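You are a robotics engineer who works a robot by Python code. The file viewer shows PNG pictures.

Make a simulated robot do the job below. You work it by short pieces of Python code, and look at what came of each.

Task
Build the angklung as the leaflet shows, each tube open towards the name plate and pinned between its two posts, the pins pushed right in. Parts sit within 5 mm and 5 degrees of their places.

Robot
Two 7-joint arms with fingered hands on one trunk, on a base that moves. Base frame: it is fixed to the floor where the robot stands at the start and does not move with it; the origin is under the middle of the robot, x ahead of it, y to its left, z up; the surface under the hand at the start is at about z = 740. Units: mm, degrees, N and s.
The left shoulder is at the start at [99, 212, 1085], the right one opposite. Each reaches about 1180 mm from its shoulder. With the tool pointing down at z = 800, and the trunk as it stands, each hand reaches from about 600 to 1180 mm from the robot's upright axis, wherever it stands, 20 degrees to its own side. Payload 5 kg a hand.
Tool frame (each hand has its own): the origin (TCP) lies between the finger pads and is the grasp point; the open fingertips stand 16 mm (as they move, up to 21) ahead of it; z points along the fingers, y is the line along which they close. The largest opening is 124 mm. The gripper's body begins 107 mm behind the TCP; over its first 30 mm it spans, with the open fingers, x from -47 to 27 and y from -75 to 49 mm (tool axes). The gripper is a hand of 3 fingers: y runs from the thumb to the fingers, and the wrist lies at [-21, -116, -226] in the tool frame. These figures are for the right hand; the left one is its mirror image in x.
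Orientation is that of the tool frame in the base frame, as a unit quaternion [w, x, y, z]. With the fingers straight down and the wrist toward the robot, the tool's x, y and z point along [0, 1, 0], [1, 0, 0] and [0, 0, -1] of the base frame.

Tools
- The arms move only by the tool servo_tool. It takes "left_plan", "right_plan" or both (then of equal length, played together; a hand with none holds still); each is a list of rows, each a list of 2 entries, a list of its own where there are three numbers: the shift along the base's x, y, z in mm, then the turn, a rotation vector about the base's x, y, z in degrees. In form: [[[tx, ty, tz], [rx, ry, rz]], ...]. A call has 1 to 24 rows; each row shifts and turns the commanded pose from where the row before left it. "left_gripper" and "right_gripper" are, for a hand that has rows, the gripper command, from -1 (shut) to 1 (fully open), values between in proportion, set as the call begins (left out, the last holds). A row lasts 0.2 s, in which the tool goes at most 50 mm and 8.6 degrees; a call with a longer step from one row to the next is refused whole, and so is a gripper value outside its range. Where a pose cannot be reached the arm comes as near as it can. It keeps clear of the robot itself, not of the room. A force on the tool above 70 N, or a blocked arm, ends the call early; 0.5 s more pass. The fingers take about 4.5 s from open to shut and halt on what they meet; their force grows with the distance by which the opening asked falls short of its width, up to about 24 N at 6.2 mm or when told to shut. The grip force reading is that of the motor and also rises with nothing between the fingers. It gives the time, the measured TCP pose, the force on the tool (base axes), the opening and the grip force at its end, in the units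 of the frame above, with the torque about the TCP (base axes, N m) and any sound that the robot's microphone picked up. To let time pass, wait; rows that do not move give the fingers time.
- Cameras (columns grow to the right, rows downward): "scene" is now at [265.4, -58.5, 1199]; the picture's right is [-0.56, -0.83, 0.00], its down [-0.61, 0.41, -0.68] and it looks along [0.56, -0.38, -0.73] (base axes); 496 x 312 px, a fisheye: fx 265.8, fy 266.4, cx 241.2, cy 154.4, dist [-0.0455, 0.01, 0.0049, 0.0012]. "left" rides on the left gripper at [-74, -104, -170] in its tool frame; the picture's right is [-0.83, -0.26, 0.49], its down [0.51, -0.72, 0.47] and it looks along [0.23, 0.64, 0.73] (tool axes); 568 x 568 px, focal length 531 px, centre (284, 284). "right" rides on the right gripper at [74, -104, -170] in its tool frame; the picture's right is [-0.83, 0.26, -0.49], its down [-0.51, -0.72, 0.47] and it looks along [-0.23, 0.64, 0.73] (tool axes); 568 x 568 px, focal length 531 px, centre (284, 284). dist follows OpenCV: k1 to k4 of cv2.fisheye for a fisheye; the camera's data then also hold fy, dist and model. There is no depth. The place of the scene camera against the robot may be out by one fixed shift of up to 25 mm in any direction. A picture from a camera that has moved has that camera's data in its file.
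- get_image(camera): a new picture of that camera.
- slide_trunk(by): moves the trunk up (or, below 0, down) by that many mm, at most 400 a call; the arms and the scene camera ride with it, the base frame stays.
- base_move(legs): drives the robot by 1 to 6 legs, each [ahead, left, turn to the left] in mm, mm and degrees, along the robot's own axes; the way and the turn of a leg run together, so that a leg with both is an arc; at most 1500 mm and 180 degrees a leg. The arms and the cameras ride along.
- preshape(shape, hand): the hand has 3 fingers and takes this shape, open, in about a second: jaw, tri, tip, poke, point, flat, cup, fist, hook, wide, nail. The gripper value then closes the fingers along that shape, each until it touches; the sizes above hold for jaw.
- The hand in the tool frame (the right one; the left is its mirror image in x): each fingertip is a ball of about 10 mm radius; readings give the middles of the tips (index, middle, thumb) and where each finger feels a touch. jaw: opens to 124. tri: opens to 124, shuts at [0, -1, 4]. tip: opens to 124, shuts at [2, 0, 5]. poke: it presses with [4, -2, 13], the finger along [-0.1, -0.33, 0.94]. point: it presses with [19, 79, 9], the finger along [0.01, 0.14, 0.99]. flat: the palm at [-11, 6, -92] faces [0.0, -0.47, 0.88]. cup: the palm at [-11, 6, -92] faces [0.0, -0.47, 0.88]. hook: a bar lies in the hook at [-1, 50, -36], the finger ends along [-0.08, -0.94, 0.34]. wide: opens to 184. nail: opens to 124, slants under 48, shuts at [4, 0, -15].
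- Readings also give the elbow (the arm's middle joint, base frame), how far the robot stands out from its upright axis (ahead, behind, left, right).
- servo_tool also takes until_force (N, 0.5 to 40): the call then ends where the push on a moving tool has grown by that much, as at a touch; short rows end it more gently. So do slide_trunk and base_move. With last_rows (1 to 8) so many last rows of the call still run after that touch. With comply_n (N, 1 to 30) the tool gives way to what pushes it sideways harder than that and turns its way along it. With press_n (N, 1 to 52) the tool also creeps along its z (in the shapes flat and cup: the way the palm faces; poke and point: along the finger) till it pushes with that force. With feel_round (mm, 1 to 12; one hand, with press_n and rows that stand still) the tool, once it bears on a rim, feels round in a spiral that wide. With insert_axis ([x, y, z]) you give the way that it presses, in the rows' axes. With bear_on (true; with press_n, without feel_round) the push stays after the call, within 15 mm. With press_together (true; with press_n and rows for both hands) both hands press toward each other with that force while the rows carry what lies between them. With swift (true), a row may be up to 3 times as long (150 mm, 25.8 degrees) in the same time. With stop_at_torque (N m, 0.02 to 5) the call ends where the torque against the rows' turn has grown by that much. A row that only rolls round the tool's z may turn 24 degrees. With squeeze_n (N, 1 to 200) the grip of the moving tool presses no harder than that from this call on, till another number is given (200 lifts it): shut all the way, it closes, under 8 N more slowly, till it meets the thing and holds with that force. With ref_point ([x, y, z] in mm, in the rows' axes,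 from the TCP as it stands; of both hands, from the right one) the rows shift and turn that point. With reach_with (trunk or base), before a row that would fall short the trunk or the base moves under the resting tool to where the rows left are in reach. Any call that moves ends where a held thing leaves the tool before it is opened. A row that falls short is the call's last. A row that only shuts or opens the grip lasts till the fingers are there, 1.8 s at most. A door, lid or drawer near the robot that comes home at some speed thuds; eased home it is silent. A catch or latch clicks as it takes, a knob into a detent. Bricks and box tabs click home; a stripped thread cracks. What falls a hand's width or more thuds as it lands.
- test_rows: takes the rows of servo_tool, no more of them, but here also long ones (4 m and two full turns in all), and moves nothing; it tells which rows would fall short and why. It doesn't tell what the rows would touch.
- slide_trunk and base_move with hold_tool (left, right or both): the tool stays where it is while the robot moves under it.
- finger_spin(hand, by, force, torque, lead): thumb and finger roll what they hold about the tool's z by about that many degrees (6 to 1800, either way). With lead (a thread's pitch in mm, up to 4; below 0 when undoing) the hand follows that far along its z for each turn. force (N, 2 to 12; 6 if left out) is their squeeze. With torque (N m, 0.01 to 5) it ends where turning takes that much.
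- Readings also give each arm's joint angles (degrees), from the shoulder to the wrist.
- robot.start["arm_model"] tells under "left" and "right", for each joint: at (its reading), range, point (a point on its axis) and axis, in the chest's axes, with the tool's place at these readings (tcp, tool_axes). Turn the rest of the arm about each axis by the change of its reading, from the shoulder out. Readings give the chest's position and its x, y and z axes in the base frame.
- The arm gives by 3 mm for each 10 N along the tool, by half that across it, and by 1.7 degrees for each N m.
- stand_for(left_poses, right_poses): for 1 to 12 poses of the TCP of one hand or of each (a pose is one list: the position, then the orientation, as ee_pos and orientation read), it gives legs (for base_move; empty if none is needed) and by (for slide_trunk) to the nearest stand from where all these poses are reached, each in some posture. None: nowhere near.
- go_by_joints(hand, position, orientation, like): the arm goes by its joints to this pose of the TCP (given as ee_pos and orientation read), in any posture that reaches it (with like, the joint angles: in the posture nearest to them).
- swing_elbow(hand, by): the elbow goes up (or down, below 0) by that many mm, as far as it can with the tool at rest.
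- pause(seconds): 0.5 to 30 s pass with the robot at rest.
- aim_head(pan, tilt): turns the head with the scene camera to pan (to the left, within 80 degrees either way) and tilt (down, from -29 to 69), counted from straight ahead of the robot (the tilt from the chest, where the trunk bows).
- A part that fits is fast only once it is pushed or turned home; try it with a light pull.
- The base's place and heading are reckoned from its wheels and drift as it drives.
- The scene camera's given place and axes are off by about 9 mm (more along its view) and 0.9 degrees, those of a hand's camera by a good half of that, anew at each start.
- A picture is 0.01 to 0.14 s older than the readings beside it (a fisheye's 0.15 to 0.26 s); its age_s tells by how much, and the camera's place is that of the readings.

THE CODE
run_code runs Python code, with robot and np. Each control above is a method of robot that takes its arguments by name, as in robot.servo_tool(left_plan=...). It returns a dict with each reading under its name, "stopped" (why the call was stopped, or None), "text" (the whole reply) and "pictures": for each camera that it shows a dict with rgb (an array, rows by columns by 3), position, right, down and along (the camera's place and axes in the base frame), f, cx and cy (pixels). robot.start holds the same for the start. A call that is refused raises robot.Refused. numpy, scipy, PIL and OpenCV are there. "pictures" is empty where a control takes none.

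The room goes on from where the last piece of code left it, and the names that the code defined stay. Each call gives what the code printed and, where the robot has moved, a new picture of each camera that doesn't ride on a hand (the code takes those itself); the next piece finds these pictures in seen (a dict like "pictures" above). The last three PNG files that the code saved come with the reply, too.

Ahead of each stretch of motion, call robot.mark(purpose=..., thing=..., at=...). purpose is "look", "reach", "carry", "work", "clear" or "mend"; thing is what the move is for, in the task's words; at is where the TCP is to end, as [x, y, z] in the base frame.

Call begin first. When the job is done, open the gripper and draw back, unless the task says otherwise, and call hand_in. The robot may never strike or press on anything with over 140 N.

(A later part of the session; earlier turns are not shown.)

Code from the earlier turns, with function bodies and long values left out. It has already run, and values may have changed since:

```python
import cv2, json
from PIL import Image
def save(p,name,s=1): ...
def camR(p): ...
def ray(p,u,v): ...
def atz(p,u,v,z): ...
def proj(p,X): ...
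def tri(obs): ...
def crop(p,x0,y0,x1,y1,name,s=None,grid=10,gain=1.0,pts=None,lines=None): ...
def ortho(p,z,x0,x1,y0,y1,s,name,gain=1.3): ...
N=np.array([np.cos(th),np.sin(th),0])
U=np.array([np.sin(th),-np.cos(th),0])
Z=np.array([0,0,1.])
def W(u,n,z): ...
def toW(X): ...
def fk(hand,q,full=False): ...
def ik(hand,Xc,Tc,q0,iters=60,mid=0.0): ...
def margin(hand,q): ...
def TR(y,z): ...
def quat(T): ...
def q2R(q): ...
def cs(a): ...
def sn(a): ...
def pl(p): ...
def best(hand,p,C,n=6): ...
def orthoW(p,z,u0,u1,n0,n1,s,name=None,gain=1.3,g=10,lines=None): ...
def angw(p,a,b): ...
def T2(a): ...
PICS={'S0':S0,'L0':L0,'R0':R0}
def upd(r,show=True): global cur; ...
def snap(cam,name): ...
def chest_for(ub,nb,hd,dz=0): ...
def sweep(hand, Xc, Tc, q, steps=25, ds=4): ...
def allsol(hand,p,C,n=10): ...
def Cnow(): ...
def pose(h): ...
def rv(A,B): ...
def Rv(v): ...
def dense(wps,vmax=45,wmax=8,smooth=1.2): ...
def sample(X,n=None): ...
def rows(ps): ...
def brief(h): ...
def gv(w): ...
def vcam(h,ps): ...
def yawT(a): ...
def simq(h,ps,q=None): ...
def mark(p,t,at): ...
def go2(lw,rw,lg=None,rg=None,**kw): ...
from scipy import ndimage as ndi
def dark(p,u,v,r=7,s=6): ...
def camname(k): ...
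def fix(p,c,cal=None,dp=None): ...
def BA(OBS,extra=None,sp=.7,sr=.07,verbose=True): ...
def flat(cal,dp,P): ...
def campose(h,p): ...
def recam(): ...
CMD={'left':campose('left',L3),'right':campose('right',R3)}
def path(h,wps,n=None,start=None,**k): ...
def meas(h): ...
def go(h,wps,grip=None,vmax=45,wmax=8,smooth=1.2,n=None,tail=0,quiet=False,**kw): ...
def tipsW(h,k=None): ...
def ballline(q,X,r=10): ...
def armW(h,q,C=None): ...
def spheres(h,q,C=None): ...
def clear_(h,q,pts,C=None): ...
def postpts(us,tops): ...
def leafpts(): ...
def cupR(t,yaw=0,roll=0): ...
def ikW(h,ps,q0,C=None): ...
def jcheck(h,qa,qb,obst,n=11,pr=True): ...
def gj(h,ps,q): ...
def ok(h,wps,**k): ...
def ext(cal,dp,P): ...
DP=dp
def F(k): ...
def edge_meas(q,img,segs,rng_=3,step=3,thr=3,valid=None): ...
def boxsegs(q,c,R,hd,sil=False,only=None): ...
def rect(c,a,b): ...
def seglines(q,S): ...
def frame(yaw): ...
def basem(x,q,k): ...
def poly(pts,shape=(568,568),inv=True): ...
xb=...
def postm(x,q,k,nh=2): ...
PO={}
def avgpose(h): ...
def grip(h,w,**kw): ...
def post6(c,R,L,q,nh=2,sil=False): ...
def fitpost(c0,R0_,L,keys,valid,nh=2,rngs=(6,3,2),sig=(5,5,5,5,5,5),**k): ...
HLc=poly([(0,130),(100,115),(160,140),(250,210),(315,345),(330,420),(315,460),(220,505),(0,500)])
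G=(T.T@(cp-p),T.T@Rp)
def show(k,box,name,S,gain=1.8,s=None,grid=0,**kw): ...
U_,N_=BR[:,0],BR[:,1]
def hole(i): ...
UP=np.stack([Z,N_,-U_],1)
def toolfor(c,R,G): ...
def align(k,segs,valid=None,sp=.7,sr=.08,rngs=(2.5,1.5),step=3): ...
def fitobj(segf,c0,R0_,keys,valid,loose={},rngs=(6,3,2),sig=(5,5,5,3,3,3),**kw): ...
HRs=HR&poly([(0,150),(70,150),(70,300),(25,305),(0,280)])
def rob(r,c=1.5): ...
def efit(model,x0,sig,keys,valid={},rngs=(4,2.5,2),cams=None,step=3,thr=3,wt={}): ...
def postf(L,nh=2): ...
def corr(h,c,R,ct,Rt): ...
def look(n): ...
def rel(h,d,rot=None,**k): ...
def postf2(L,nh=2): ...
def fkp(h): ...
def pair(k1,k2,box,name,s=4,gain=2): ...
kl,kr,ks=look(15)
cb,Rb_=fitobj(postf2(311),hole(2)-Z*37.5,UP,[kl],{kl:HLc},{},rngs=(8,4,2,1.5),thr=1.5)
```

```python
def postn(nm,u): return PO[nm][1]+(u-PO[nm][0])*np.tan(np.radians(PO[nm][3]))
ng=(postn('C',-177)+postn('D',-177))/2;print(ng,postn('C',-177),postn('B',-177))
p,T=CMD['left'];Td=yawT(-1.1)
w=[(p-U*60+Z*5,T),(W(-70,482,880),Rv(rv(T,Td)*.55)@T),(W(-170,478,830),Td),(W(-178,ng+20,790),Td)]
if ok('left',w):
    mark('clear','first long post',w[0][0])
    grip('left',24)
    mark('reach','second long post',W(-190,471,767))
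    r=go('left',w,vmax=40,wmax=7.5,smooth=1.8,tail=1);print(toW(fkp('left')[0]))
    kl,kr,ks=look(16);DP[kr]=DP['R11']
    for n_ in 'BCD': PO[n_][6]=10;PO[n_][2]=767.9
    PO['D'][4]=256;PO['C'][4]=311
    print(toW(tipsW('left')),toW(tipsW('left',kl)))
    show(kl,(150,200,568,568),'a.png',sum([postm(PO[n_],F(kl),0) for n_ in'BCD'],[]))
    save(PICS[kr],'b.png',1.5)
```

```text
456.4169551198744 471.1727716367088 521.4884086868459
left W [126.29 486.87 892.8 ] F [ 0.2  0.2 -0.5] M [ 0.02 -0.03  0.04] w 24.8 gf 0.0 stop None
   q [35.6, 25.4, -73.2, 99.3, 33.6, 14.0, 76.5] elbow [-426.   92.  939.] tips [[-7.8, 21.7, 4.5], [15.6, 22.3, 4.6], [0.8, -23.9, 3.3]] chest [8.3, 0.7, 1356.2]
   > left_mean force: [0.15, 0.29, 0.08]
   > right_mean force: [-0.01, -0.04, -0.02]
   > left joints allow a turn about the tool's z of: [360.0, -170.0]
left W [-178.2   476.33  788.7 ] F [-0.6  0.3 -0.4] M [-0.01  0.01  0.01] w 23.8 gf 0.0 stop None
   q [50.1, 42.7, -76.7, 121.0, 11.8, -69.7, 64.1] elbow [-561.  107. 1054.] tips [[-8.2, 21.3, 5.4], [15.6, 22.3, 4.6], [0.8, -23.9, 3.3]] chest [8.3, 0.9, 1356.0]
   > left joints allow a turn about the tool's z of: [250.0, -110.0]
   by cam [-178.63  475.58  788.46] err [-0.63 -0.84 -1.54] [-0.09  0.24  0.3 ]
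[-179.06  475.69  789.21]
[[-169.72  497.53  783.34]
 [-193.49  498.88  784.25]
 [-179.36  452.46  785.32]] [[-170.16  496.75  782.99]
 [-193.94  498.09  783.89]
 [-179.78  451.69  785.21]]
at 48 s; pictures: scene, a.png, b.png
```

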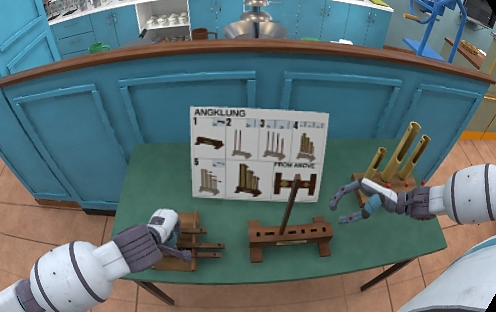

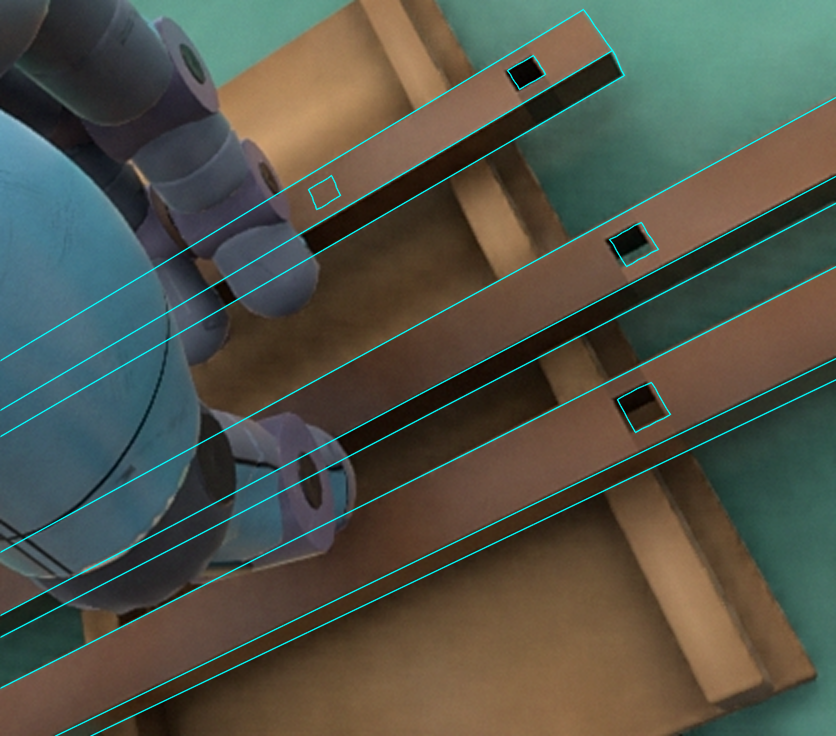

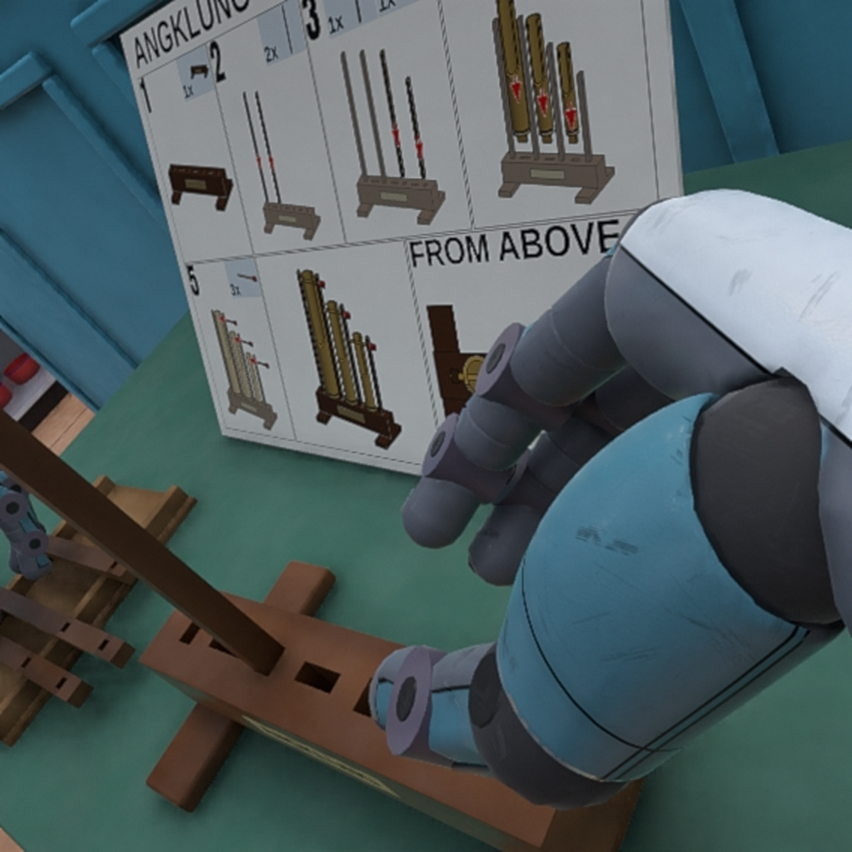

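```python
p,T=CMD['left']
r=go('left',[(p+W(1,3.3,-5),T),(p+W(1,3.3,-9.6),T)],vmax=3,smooth=0,until_force=2);print(toW(fkp('left')[0]),toW(tipsW('left')))
kl,kr,ks=look(17)
show(kl,(150,200,568,568),'a.png',sum([postm(PO[n_],F(kl),0) for n_ in'BCD'],[]))
if not r['stopped'] and tipsW('left')[2][2]<777.5:
    mark('work','slide the middle-length post aside for the thumb',CMD['left'][0]-N*12)
    r=rel('left',-N*12.5,grip=gv(38),vmax=3,smooth=0,until_force=5,tail=1);print(toW(fkp('left')[0]),toW(tipsW('left')))
    kl,kr,ks=look(18);DP[kr]=DP['R11']
    show(kl,(150,200,568,568),'b.png',sum([postm(PO[n_],F(kl),0) for n_ in'BCD'],[]))
    show(ks,(110,190,250,290),'c.png',None,s=7)
```

```text
left W [-176.73  480.29  779.2 ] F [ 0.3  0.7 -0.2] M [-0.03  0.01  0.  ] w 24.7 gf 0.1 stop None
   q [50.3, 42.2, -77.7, 119.5, 11.4, -68.8, 64.6] elbow [-558.  110. 1054.] tips [[-8.2, 21.3, 5.4], [15.6, 22.3, 4.6], [1.0, -22.7, 4.0]] chest [8.0, 0.6, 1356.6]
   > left joints allow a turn about the tool's z of: [250.0, -110.0]
   by cam [-176.9   478.88  778.78] err [ 0.1  -0.83 -1.62] [-0.06  0.37  0.29]
[-178.25  478.82  778.89] [[-168.25  501.49  773.84]
 [-192.03  502.83  774.75]
 [-178.08  457.62  775.12]]
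left W [-178.01  467.34  778.4 ] F [-0.9  1.1  0.2] M [ 0.02 -0.01  0.05] w 37.2 gf 0.2 stop None
   q [49.3, 43.0, -77.7, 120.9, 10.4, -69.0, 65.1] elbow [-562.  102. 1049.] tips [[-8.4, 28.1, 5.5], [15.3, 29.7, 5.0], [0.8, -30.4, 4.0]] chest [7.9, 0.7, 1356.6]
   > left_touch: [-, -, [0.7, -38.1, 10.5]]
   > left joints allow a turn about the tool's z of: [250.0, -60.0]
   by cam [-178.    466.53  777.53] err [-1.   -0.69 -2.87] [-0.08  0.27  0.35]
[-177.84  466.62  779.11] [[-169.23  495.33  772.96]
 [-192.9   497.27  773.58]
 [-179.27  436.97  774.3 ]]
at 50 s; pictures: scene, a.png, b.png, c.png
```

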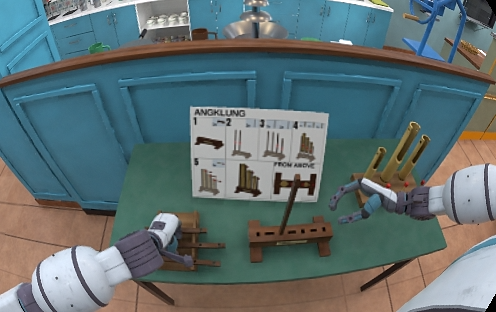

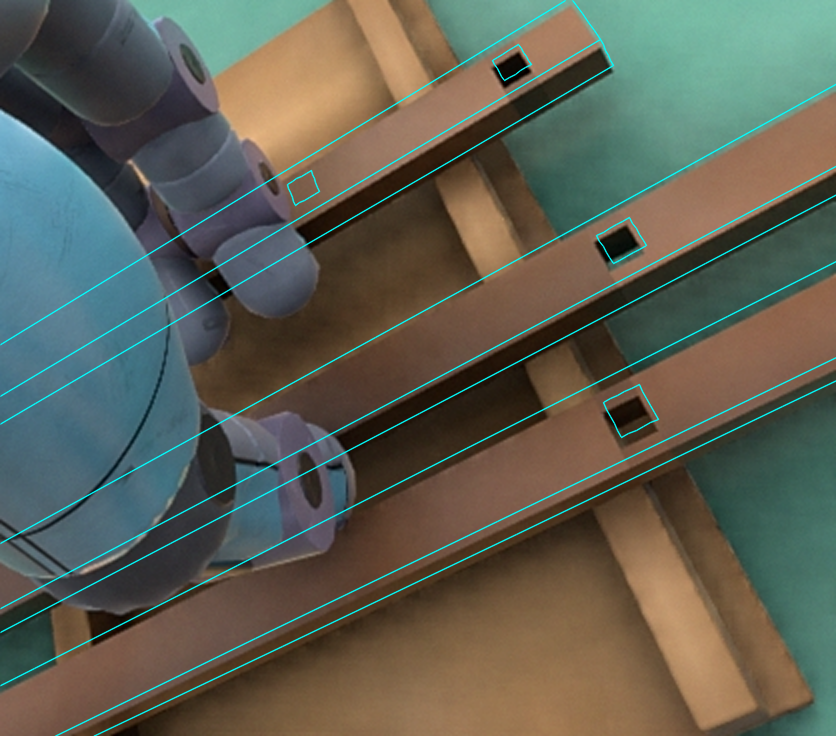

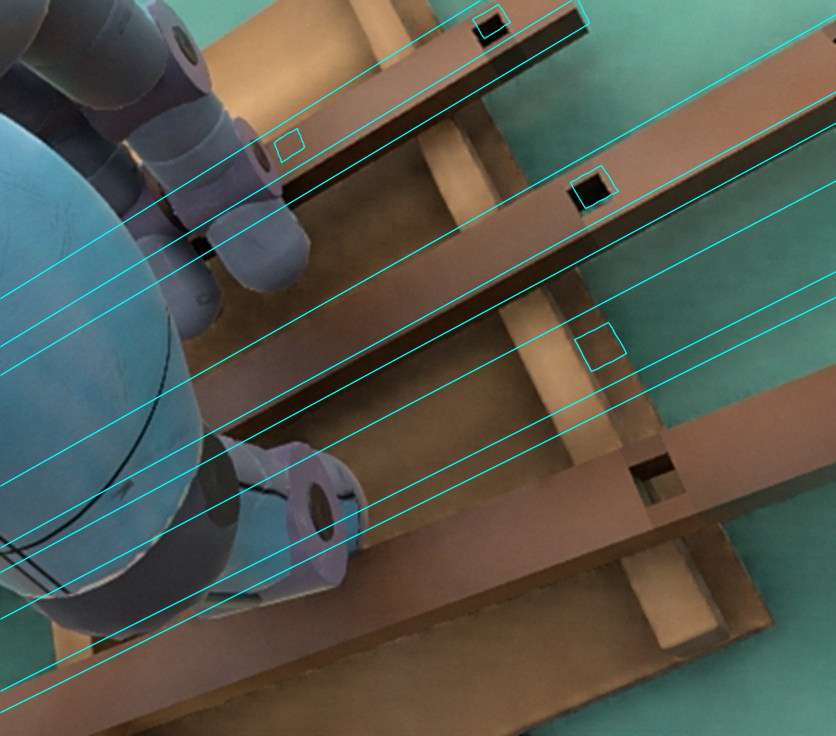

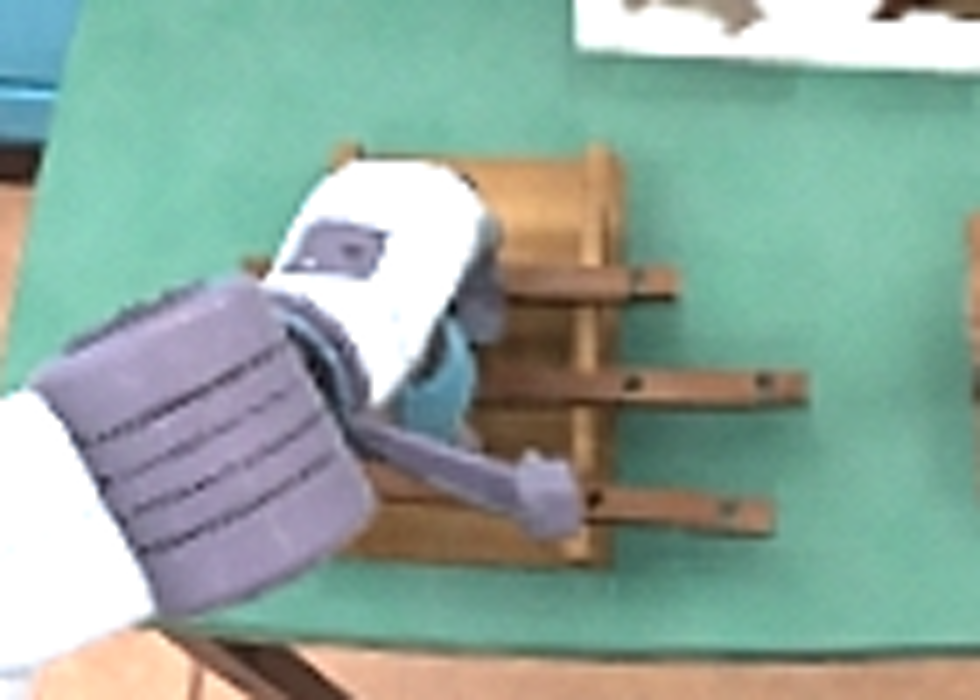

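```python
mark('reach','second long post',W(-198,472,767))
p,T=CMD['left'];Td=yawT(-4)
r=go('left',[(W(-195,472,779),Td),(W(-198,472,768.6),Td)],grip=gv(23),vmax=8,smooth=.7,tail=1)
a=avgpose('left')[0];print(toW(a),toW(fkp('left')[0]))
if not r['stopped'] and abs(a[2]-767)<1.5:
    r=grip('left',0)
kl,kr,ks=look(19);DP[kr]=DP['R11']
p,T=campose('left',PICS[kl]);cp,Rp=p+T@G[0],T@G[1]
cb,Rb_=fitobj(postf2(311),cp-Rp[:,0]*155.5,Rp,[kl],{kl:HLc},{},rngs=(10,6,3,2,1.5),thr=1.5);print(toW(cb),toW(rv(frame(0),Rb_)))
show(kl,(150,150,568,568),'a.png',post6(cb+Rb_[:,0]*155.5,Rb_,311,F(kl)))
show(kr,(0,330,200,520),'b.png',post6(cb+Rb_[:,0]*155.5,Rb_,311,F(kr)),s=4)
```

```text
left W [-198.54  474.35  771.3 ] F [ 0.1 -2.5 10.8] M [ 0.41  0.15 -0.01] w 22.4 gf 0.0 stop None
   q [49.6, 45.3, -77.7, 119.3, 11.5, -63.4, 61.6] elbow [-575.   93. 1064.] tips [[-9.1, 21.8, 6.0], [14.7, 18.8, 4.0], [-0.1, -23.5, 4.5]] chest [8.1, 0.5, 1356.0]
   > left_touch: [-, [16.1, 38.6, 3.3], -]
   > left joints allow a turn about the tool's z of: [250.0, -70.0]
   by cam [-197.81  473.16  770.52] err [0.19 1.16 1.92] [0.83 0.43 0.04]
[-198.17  473.72  770.93] [-199.23  473.65  770.1 ]
{'L19': (202, 0.82)}
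loose [] sd [0.56 0.3  0.88 0.27 0.24 0.14]
[-342.97  458.22  765.59] [12.43 -7.82  1.78]
at 52 s; pictures: scene, a.png, b.png
```

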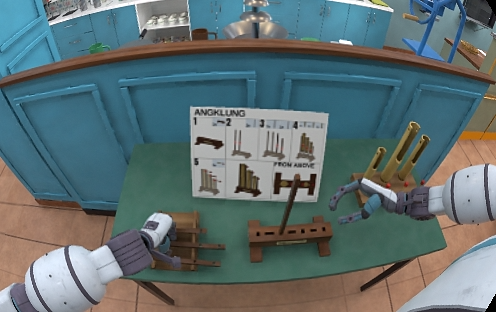

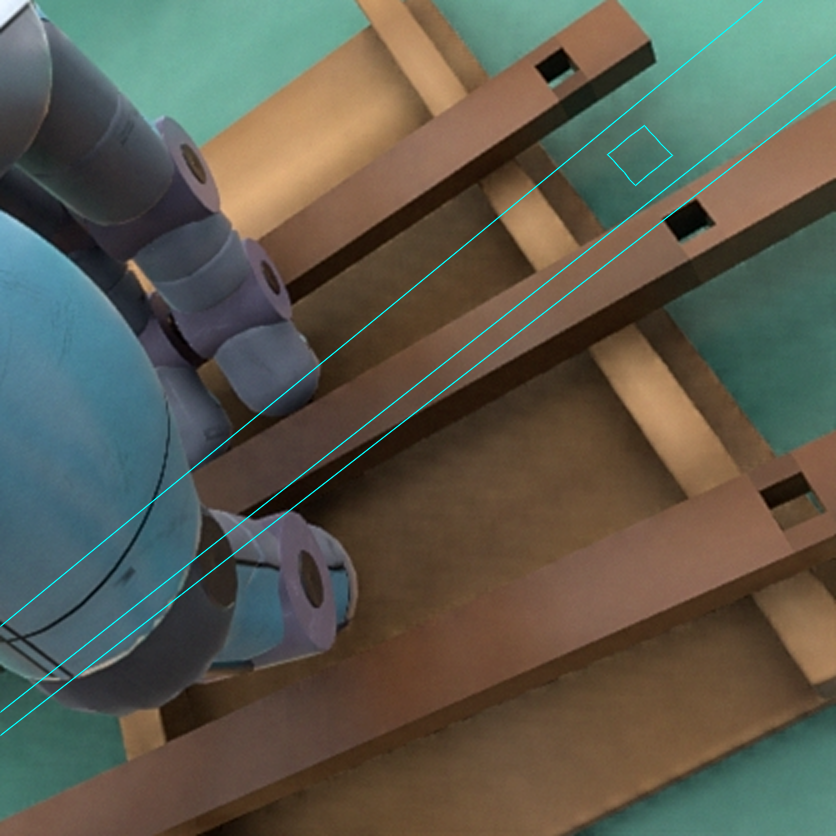

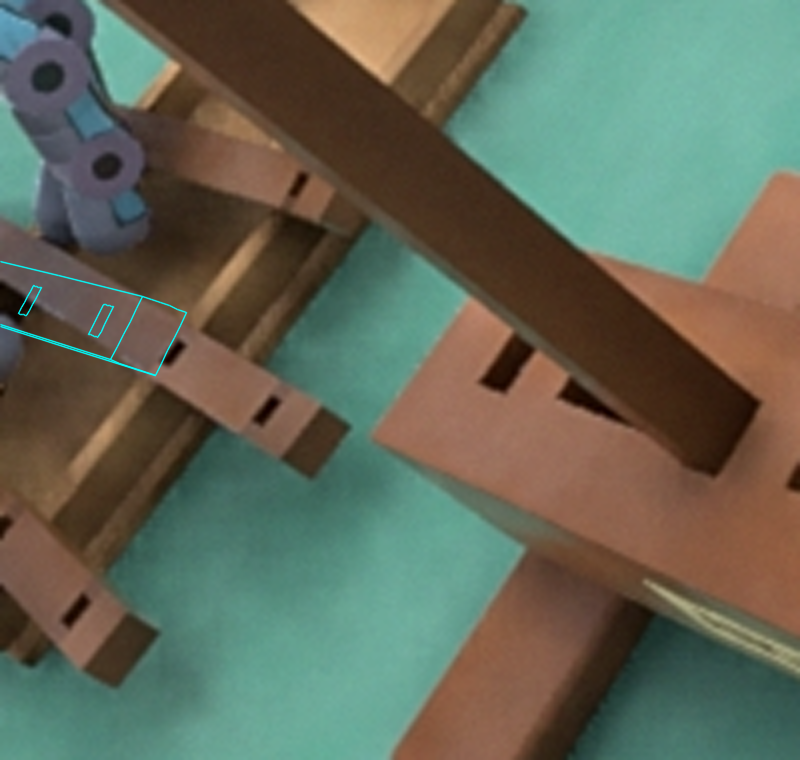

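```python
r=rel('left',-N*3.5,grip=gv(18),vmax=2,smooth=0,tail=2)
a=avgpose('left')[0];print(toW(a),toW(fkp('left')[0]))
if not r['stopped'] and abs(a[2]-767)<1.6:
    r=grip('left',0)
kl,kr,ks=look(20);DP[kr]=DP['R11']
p,T=campose('left',PICS[kl]);cp,Rp=p+T@G[0],T@G[1]
cb,Rb_=fitobj(postf2(311),cp-Rp[:,0]*155.5,Rp,[kl],{kl:HLc},{},rngs=(10,6,3,2,1.5),thr=1.5);print(toW(cb),toW(rv(frame(0),Rb_)))
show(kl,(150,150,568,568),'a.png',post6(cb+Rb_[:,0]*155.5,Rb_,311,F(kl)))
show(kr,(0,330,200,520),'b.png',post6(cb+Rb_[:,0]*155.5,Rb_,311,F(kr)),s=4)
```

```text
left W [-199.39  467.87  769.9 ] F [-0.4 -1.7  4.2] M [0.2  0.04 0.08] w 16.3 gf 0.1 stop None
   q [49.3, 45.5, -77.7, 119.7, 11.5, -63.7, 61.8] elbow [-575.   91. 1066.] tips [[-8.0, 17.2, 4.6], [16.5, 18.2, 5.6], [-0.6, -20.7, 3.3]] chest [7.7, -0.2, 1356.1]
   > left_mean force: [-1.19, 0.86, 4.23]
   > left_touch: [-, [15.7, 41.2, 1.7], -]
   > right_mean force: [0.25, -0.03, -0.05]
   > left joints allow a turn about the tool's z of: [250.0, -70.0]
   by cam [-198.38  467.81  769.03] err [-0.38 -0.69  0.43] [0.46 0.46 0.1 ]
[-198.88  467.84  769.47] [-197.89  468.26  769.11]
{'L20': (183, 0.8)}
loose [] sd [1.11 0.37 1.65 0.3  0.33 0.23]
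[-328.23  465.92  745.72] [-9.91  7.15 12.62]
at 54 s; pictures: scene, a.png, b.png
```

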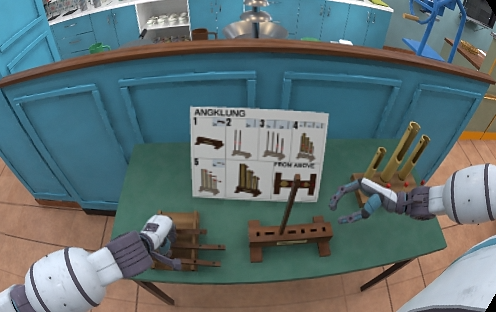

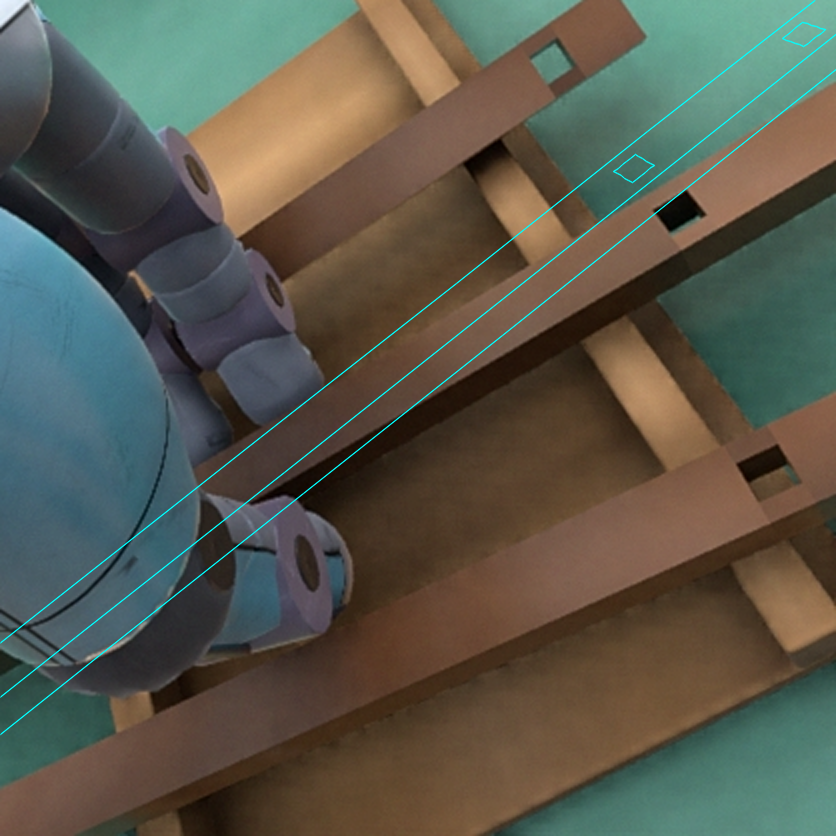

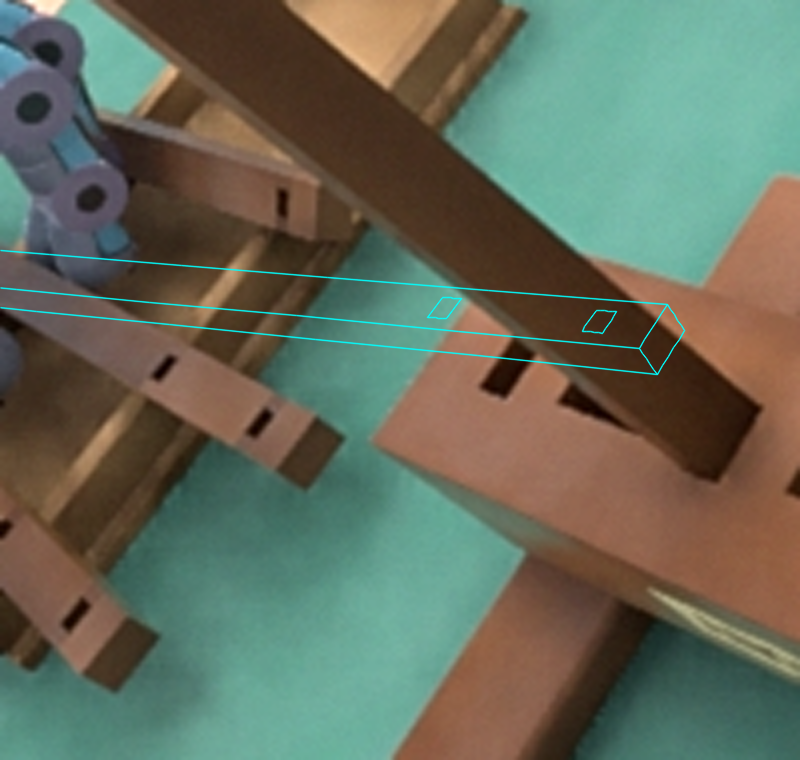

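```python
mark('mend','short post tilted by my knuckle',CMD['left'][0])
p,T=CMD['left']
r=go('left',[(p+Z*4+N*.5,T),(p+Z*4.2+N*.5,T),(p,T)],vmax=2,smooth=0,tail=2)
a=avgpose('left')[0];print(toW(a),toW(fkp('left')[0]))
if not r['stopped'] and abs(a[2]-767)<1.6 and 'left_touch' not in r['text']:
    mark('reach','second long post',p);r=grip('left',0)
kl,kr,ks=look(21);DP[kr]=DP['R11']
show(kl,(150,150,568,568),'a.png',None)
show(kr,(0,330,200,520),'b.png',None,s=4)
```

```text
left W [-198.51  469.16  766.  ] F [-0.   0.1  0.1] M [ 0.03  0.02 -0.01] w 16.7 gf 0.2 stop None
   q [50.0, 45.5, -78.5, 119.4, 12.0, -63.5, 62.1] elbow [-575.   91. 1066.] tips [[-8.9, 18.2, 4.9], [16.0, 18.9, 5.0], [-0.6, -20.7, 3.3]] chest [8.2, -0.3, 1356.2]
   > left_mean force: [0.17, 0.28, 0.54]
   > right_mean force: [-0.18, -0.02, -0.41]
   > left joints allow a turn about the tool's z of: [250.0, -70.0]
   by cam [-199.1   468.1   766.02] err [-1.1  -0.4  -2.58] [-0.    0.43  0.07]
[-198.81  468.63  766.01] [-197.94  468.4   766.97]
left W [-198.56  469.35  766.2 ] F [-0.8  0.1 -0.4] M [ 0.   -0.01 -0.01] w 8.3 gf 23.5 stop None
   q [50.0, 45.5, -78.5, 119.4, 12.0, -63.5, 62.1] elbow [-575.   91. 1066.] tips [[-8.6, 14.3, 4.7], [14.5, 15.4, 5.3], [1.0, -14.9, 4.2]] chest [9.1, 0.5, 1356.0]
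   > left_mean force: [-0.03, -0.04, 0.18]
   > left_touch: [[-8.5, 7.3, 5.8], [15.4, 6.9, 3.6], [2.1, -6.1, 3.4]]
   > right_mean force: [-0.15, -0.23, -0.07]
   > left joints allow a turn about the tool's z of: [250.0, -70.0]
at 56 s; pictures: scene, a.png, b.png
```

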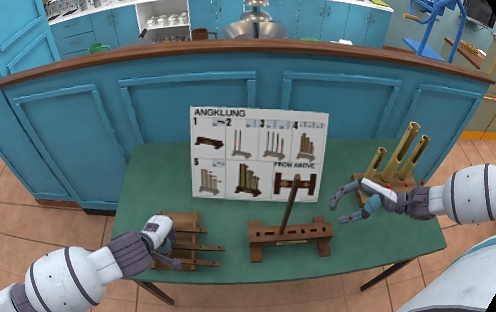

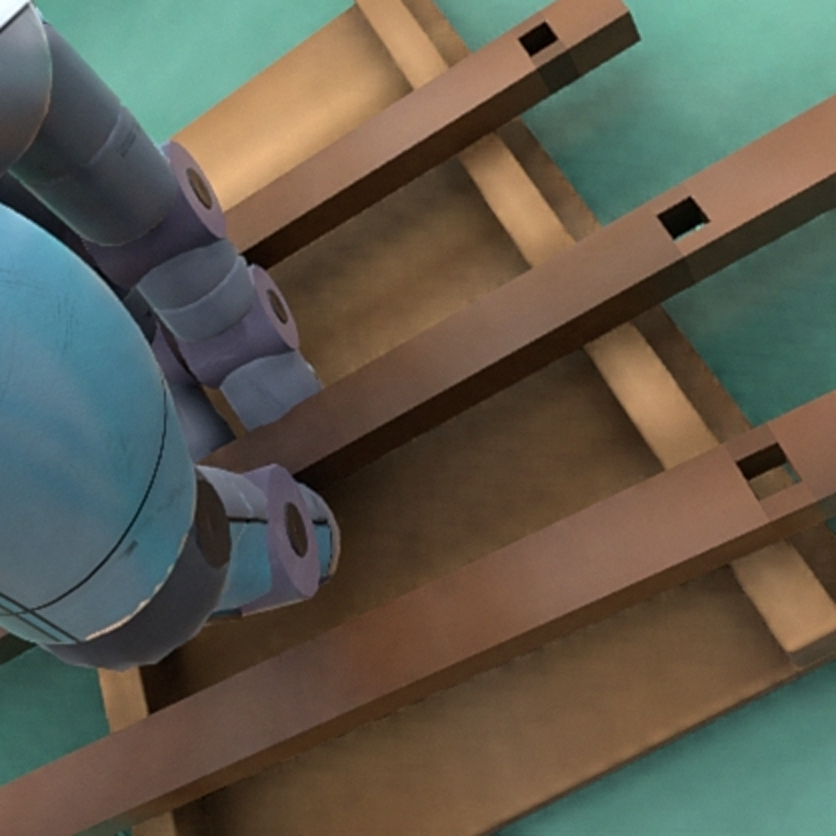

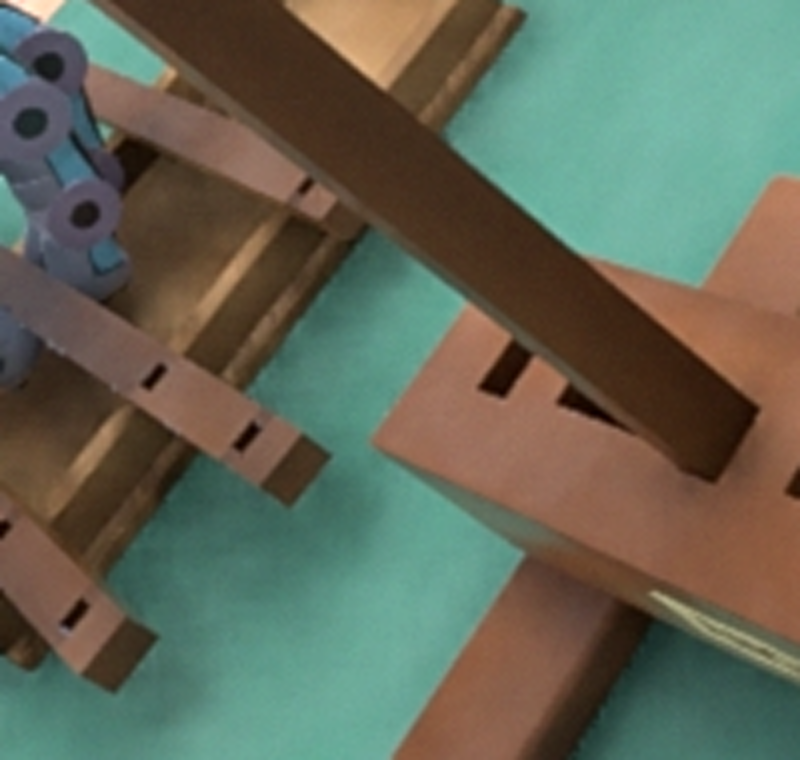

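```python
h1=atz(F(kr),61.5,439,768);h2=atz(F(kl),491.3,258.3,768);d=toW(h1-h2);yw=np.degrees(np.arctan2(d[1],d[0]));print(toW(h1),toW(h2),yw)
Rp=frame(-4.5);cb=h2-Z*5-Rp[:,0]*(311-73)
vR=poly([(15,400),(90,400),(90,465),(40,465),(15,440)],inv=False)
cb,Rb_=fitobj(postf2(311),cb,Rp,[kl,kr],{kl:HLc,kr:vR},{kr:(.7,.05)},rngs=(8,4,2,1.5),thr=1.5);print(toW(cb),toW(rv(frame(0),Rb_)))
p,T=campose('left',PICS[kl]);G=(T.T@(cb-p),T.T@Rb_);print(G)
show(kl,(150,150,568,568),'a.png',post6(cb+Rb_[:,0]*155.5,Rb_,311,F(kl)))
tgt=toolfor(hole(1)+Z*10,UP,G)
p0,T0=CMD['left']
w=[(p0+Z*50,T0),(W(-150,478,900),Rv(rv(T0,tgt[1])*.35)@T0),(tgt[0]+Z*25-U*60,Rv(rv(T0,tgt[1])*.9)@T0),(tgt[0]+Z*12-U*5,tgt[1]),tgt]
print(ok('left',w))
ps=path('left',w)
for (p,T),(q,e,el) in list(zip(ps,simq('left',ps)))[::2]:
    c=p+T@G[0];x=(T@G[1])[:,0];print(toW(c).round(),toW(c+311*x).round(),q.round(),round(e),el.round(),round(min(c_[2]-r_ for c_,r_ in spheres('left',q))))
```

```text
[-49.68 458.52 768.  ] [-105.4  462.4  768. ] -3.9807345748421197
{'L21': (349, 0.09), 'R21': (78, 0.21)}
loose [-0.21 -0.12  0.47  0.03 -0.    0.05] sd [0.25 0.12 0.46 0.1  0.12 0.06]
[-342.98  478.34  763.3 ] [-1.14  0.27 -3.79]
(array([144.22,   0.15,   3.9 ]), array([[-1.  ,  0.  ,  0.  ],
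       [ 0.  ,  1.  ,  0.02],
       [-0.  ,  0.02, -1.  ]]))
True
[-342.  479.  765.] [-32. 458. 766.] [ 50.  46. -78. 120.  12. -63.  62.] 0 [-578.   93. 1067.] 830
[-339.  479.  811.] [-29. 459. 822.] [ 53.  47. -77. 124.  17. -66.  62.] 0 [-590.   97. 1085.] 881
[-311.  482.  817.] [-13. 465. 904.] [ 52.  51. -72. 126.  27. -55.  64.] 0 [-606.   81. 1101.] 916
[-271.  485.  820.] [ -5. 471. 981.] [ 52.  53. -69. 125.  37. -43.  66.] 0 [-615.   67. 1110.] 943
[-203.  486.  815.] [  13.  476. 1039.] [ 49.  51. -68. 124.  43. -32.  69.] 0 [-606.   63. 1095.] 950
[-126.  487.  816.] [  24.  480. 1088.] [ 46.  48. -67. 121.  48. -21.  70.] 0 [-588.   65. 1070.] 952
[-45. 488. 825.] [  30.  485. 1127.] [ 44.  44. -69. 118.  53.  -9.  71.] 0 [-563.   73. 1042.] 944
[ 51. 487. 814.] [  58.  487. 1125.] [ 42.  37. -73. 112.  55.   3.  71.] 0 [-514.   91. 1000.] 892
at 56 s; pictures: scene, a.png
```

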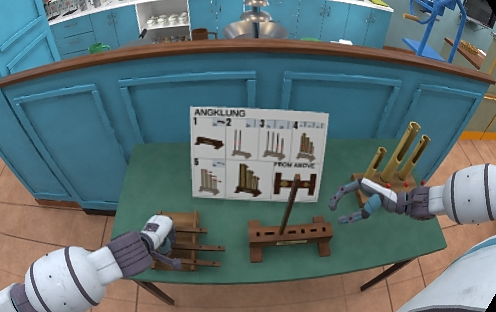

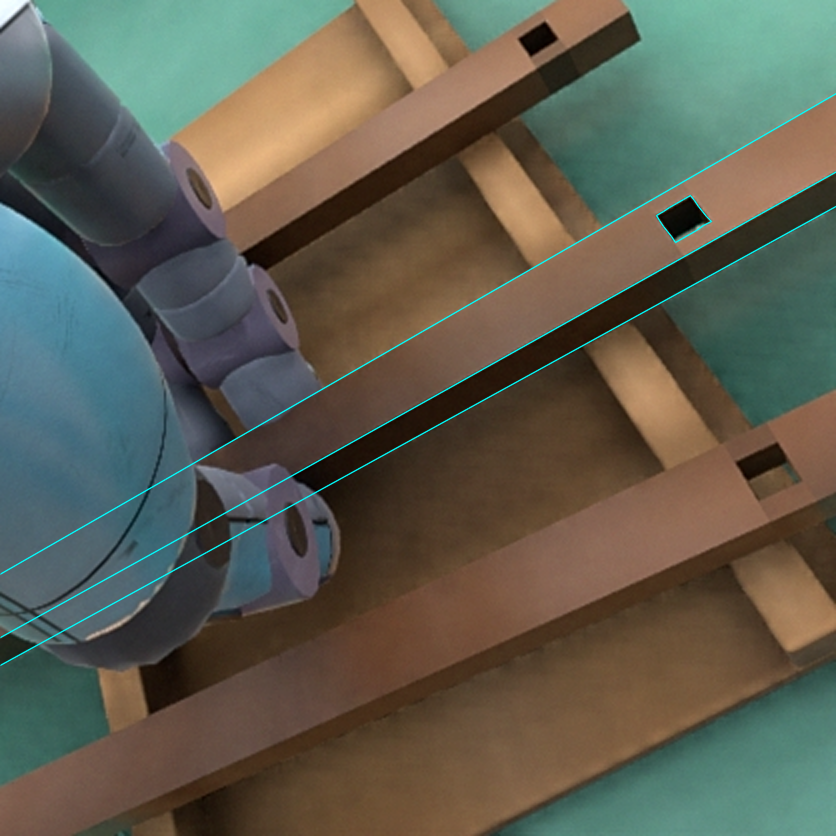

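```python
mark('carry','second long post',toolfor(hole(1)-Z*38,UP,G)[0])
r=go('left',w,vmax=38,wmax=7,smooth=1.8,tail=1)
def hullmask(k,pts,d=3):
    m=np.zeros(PICS[k]['rgb'].shape[:2],np.uint8);q=F(k);pts=np.array([x for x in pts if (x-q['position'])@q['along']>15])
    if len(pts)>2: cv2.fillConvexPoly(m,cv2.convexHull(proj(q,pts).round().astype(np.int32)),1)
    return ~ndi.binary_dilation(m,iterations=d)
PL={1:311,2:311,3:256,4:201}
def postbox(i): return [hole(i)+U_*a*5+N_*b*7+Z*z for a in(-1,1) for b in(-1,1) for z in np.linspace(0,PL[i]-38,8)]
def measpost(n,i,c0,hold,occ,vobs,vhold,R0_=None,L=311,nh=2,rngs=(8,4,2,1.5)):
    global kl,kr,ks
    kl,kr,ks=look(n);kh,ko=(kl,kr) if hold=='left' else (kr,kl)
    mo=vobs.copy();mh=vhold.copy();ms=np.ones((312,496),bool)
    for j in occ: mo&=hullmask(ko,postbox(j));ms&=hullmask(ks,postbox(j),1)
    align(ko,basem(xb,0,0),mo&hullmask(ko,postbox(i)));align(ks,basem(xb,0,0),ms&hullmask(ks,postbox(i),1),rngs=(1.2,1),step=1.5,sp=1.5,sr=.15)
    cb,Rb_=fitobj(postf2(L,nh),c0,UP if R0_ is None else R0_,[kh,ko,ks],{kh:mh,ko:mo,ks:ms},{kh:(.7,.1),ks:(.5,.02)},rngs=rngs,thr=1.5)
    print('foot-hole',toW(cb-hole(i)),'tilt',toW(rv(UP,Rb_)));return cb,Rb_
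cb,Rb_=measpost(22,1,hole(1)+Z*10,'left',[2],HRs,HLc)
show(kr,(0,280,220,470),'a.png',postf(311)(cb,Rb_,F(kr),'R')+basem(xb,0,0),gain=2.2,s=5)
show(kl,(150,150,568,568),'b.png',postf(311)(cb,Rb_,F(kl),'L'))
print(toW(fkp('left')[0]-CMD['left'][0]))
```

```text
left W [ 59.01 490.05 946.8 ] F [-0.5  0.9  0.4] M [-0.    0.01  0.02] w 8.2 gf 24.3 stop None
   q [42.2, 35.4, -74.3, 110.2, 56.0, 4.9, 70.7] elbow [-510.  100.  996.] tips [[-8.6, 14.3, 4.7], [14.5, 15.4, 5.3], [1.0, -14.9, 4.2]] chest [9.2, 0.8, 1355.8]
   > left_touch: [[-8.6, 8.2, 5.2], [14.8, 7.9, 4.1], [1.5, -5.3, 3.7]]
   > left joints allow a turn about the tool's z of: [360.0, -190.0]
   by cam [ 59.46 487.86 948.11] err [-2.46  1.08 -0.51] [-0.2   0.44  0.02]
R22 align [ 0.11 -0.45 -0.31 -0.11 -0.    0.01] 184 0.14430740894385413
S22 align [-0.22 -0.24 -0.46 -0.03  0.05  0.03] 127 0.13801861500716436
{'L22': (346, 0.08), 'R22': (77, 0.07), 'S22': (47, 0.27)}
loose [-0.03 -0.23  0.39 -0.07 -0.11  0.02 -0.09  0.18 -0.21  0.    0.    0.  ] sd [0.24 0.51 0.65 0.09 0.05 0.14]
foot-hole [-0.9   1.72  8.76] tilt [-0.14  0.07 -0.57]
[-3.64  2.66 -2.18]
at 60 s; pictures: scene, a.png, b.png
```

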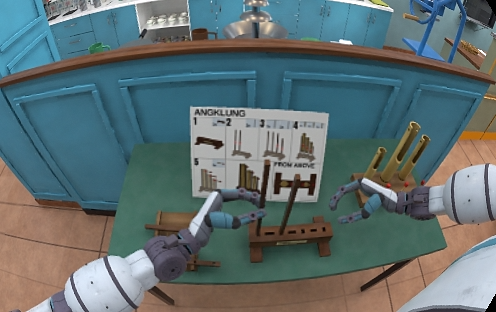

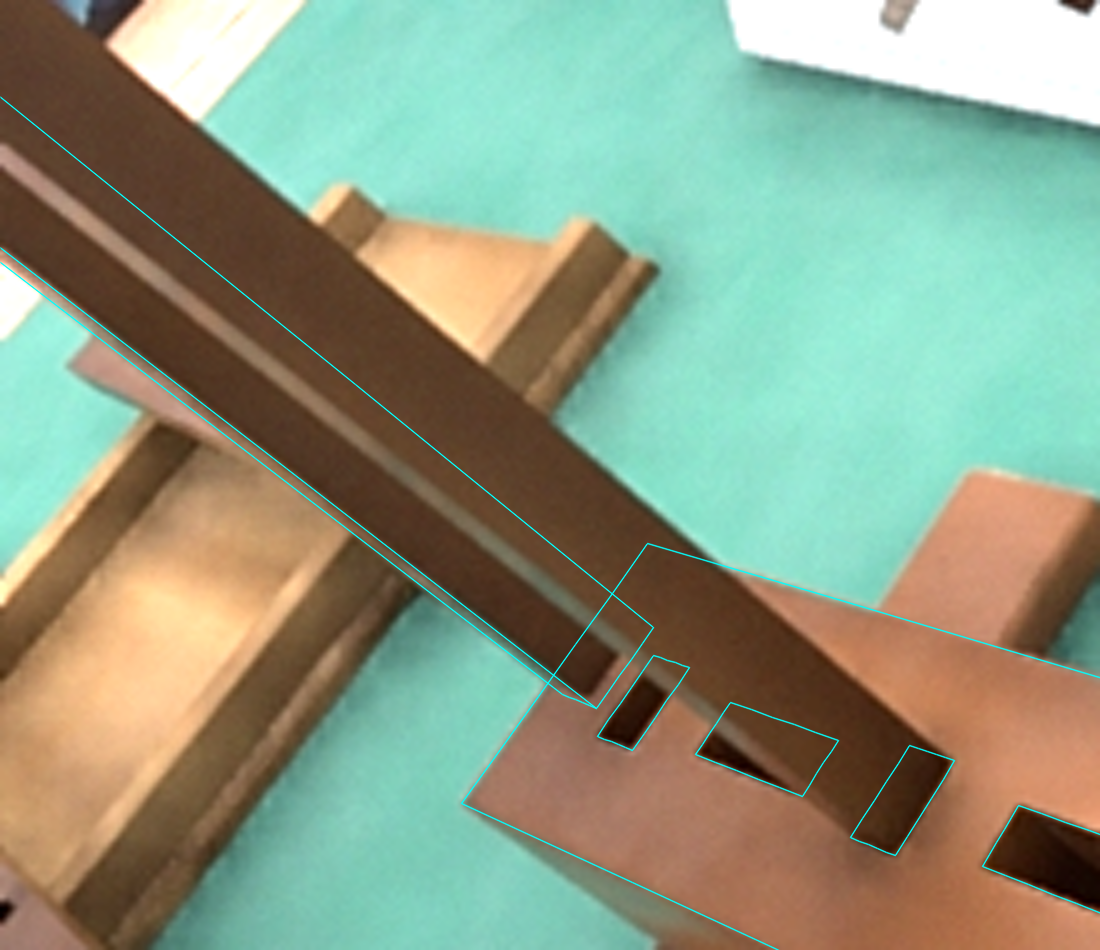

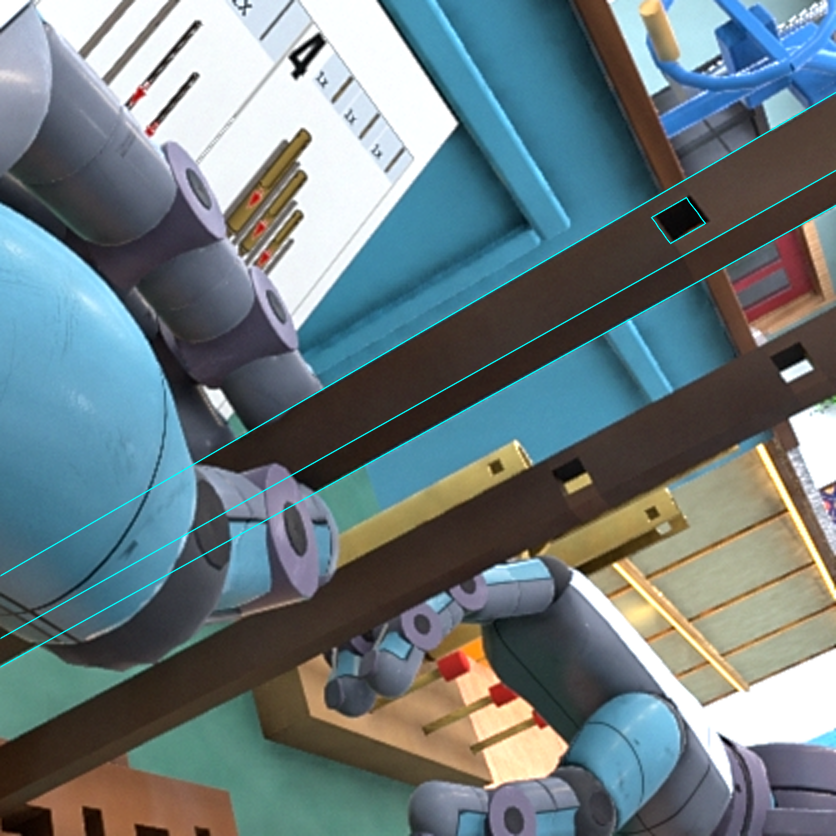

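```python
def post6(c,R,L,q,nh=2,sil=False):
    S=boxsegs(q,c,R,[L/2,6.93,4.93],sil=sil);s=np.sign((q['position']-c)@R[:,2])
    for d in(18,73)[:nh]:S+=rect(c+R[:,0]*(L/2-d)+R[:,2]*4.95*s,R[:,0]*3.42,R[:,1]*3.42)
    return S
mo=HRs&hullmask(kr,postbox(2),2);ms=hullmask(ks,postbox(2),1)
c2,R2_=fitobj(postf(311),cb-U*2,Rb_,[kl,kr,ks],{kl:HLc,kr:mo,ks:ms},{kl:(.7,.1),ks:(.5,.02)},rngs=(4,2,1.5),thr=1.5,step=2)
print(toW(c2-hole(1)),toW(rv(UP,R2_)))
p,T=campose('left',PICS[kl]);print('by grasp',toW(p+T@G[0]-hole(1)))
c3,R3_=fitobj(postf(311),hole(2)+W(.4,-1.15,13.45),Rv(W(.76,-.3,-.07))@UP,['L7','R8','S7'],{'L7':HLc,'R8':HRs},{'L7':(.7,.1),'S7':(.5,.02)},rngs=(4,2,1.5),thr=1.5);print(toW(c3-hole(2)))
```

```text
{'L22': (539, 0.09), 'R22': (134, 0.15), 'S22': (71, 0.36)}
loose [-0.58  0.05 -2.27 -0.32 -0.24  0.   -0.61 -0.63 -0.28 -0.    0.01 -0.01] sd [0.2  0.43 0.33 0.07 0.05 0.13]
[-1.21  1.84 10.35] [-0.06 -0.17 -0.65]
by grasp [-3.57  0.59  9.47]
{'L7': (417, 0.09), 'R8': (282, 0.07), 'S7': (45, 0.17)}
loose [-0.82  0.32 -0.57 -0.09 -0.1  -0.08  0.13  0.18 -0.01  0.01 -0.    0.  ] sd [0.18 0.34 0.3  0.07 0.04 0.12]
[ 1.04 -1.28 13.86]
at 60 s; pictures: none, as the robot has not moved
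```

```python
r=rel('left',W(.4,-.5,-6.5),rot=Z*.6,vmax=4,smooth=.5,tail=2);print(toW(fkp('left')[0]-CMD['left'][0]))
cb,Rb_=measpost(23,1,hole(1)+Z*3.5,'left',[2],HRs,HLc)
p,T=campose('left',PICS[kl]);print('by grasp',toW(p+T@G[0]-hole(1)))
show(kr,(90,385,160,445),'a.png',postf(311)(cb,Rb_,F(kr),'R'),gain=2.2,s=12)
```

```text
left W [ 61.39 486.47 941.4 ] F [-0.6  0.2 -0.4] M [ 0.    0.02 -0.04] w 7.4 gf 23.6 stop None
   q [40.7, 34.9, -73.4, 109.9, 55.7, 4.7, 69.8] elbow [-502.   92.  990.] tips [[-8.6, 14.3, 4.7], [14.2, 13.2, 5.1], [-0.3, -13.6, 4.0]] chest [9.4, 0.5, 1355.8]
   > left_mean force: [-0.01, -0.2, -0.32]
   > left_touch: [[-8.2, 8.4, 4.9], [15.0, 6.9, 4.5], [-0.6, -6.5, 4.3]]
   > right_mean force: [-0.24, 0.31, 0.04]
   > left joints allow a turn about the tool's z of: [360.0, -190.0]
   by cam [ 62.33 486.29 941.08] err [ 0.02  0.   -1.04] [-0.18  0.37 -0.07]
[-1.2   1.08 -2.11]
R23 align [ 0.14 -0.45 -0.99 -0.04 -0.   -0.03] 186 0.14847548193536791
S23 align [-0.3  -0.03 -0.12 -0.03  0.04  0.04] 129 0.12916126899011138
{'L23': (360, 0.09), 'R23': (99, 0.06), 'S23': (47, 0.28)}
loose [-0.56  0.68 -0.28 -0.03 -0.11 -0.02  0.13 -0.27  0.14 -0.   -0.   -0.  ] sd [0.23 0.5  0.64 0.08 0.05 0.14]
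foot-hole [ 0.04 -2.77  2.63] tilt [-1.13  0.32  0.18]
by grasp [-0.51 -0.91  2.44]
at 61 s; pictures: scene, a.png
```

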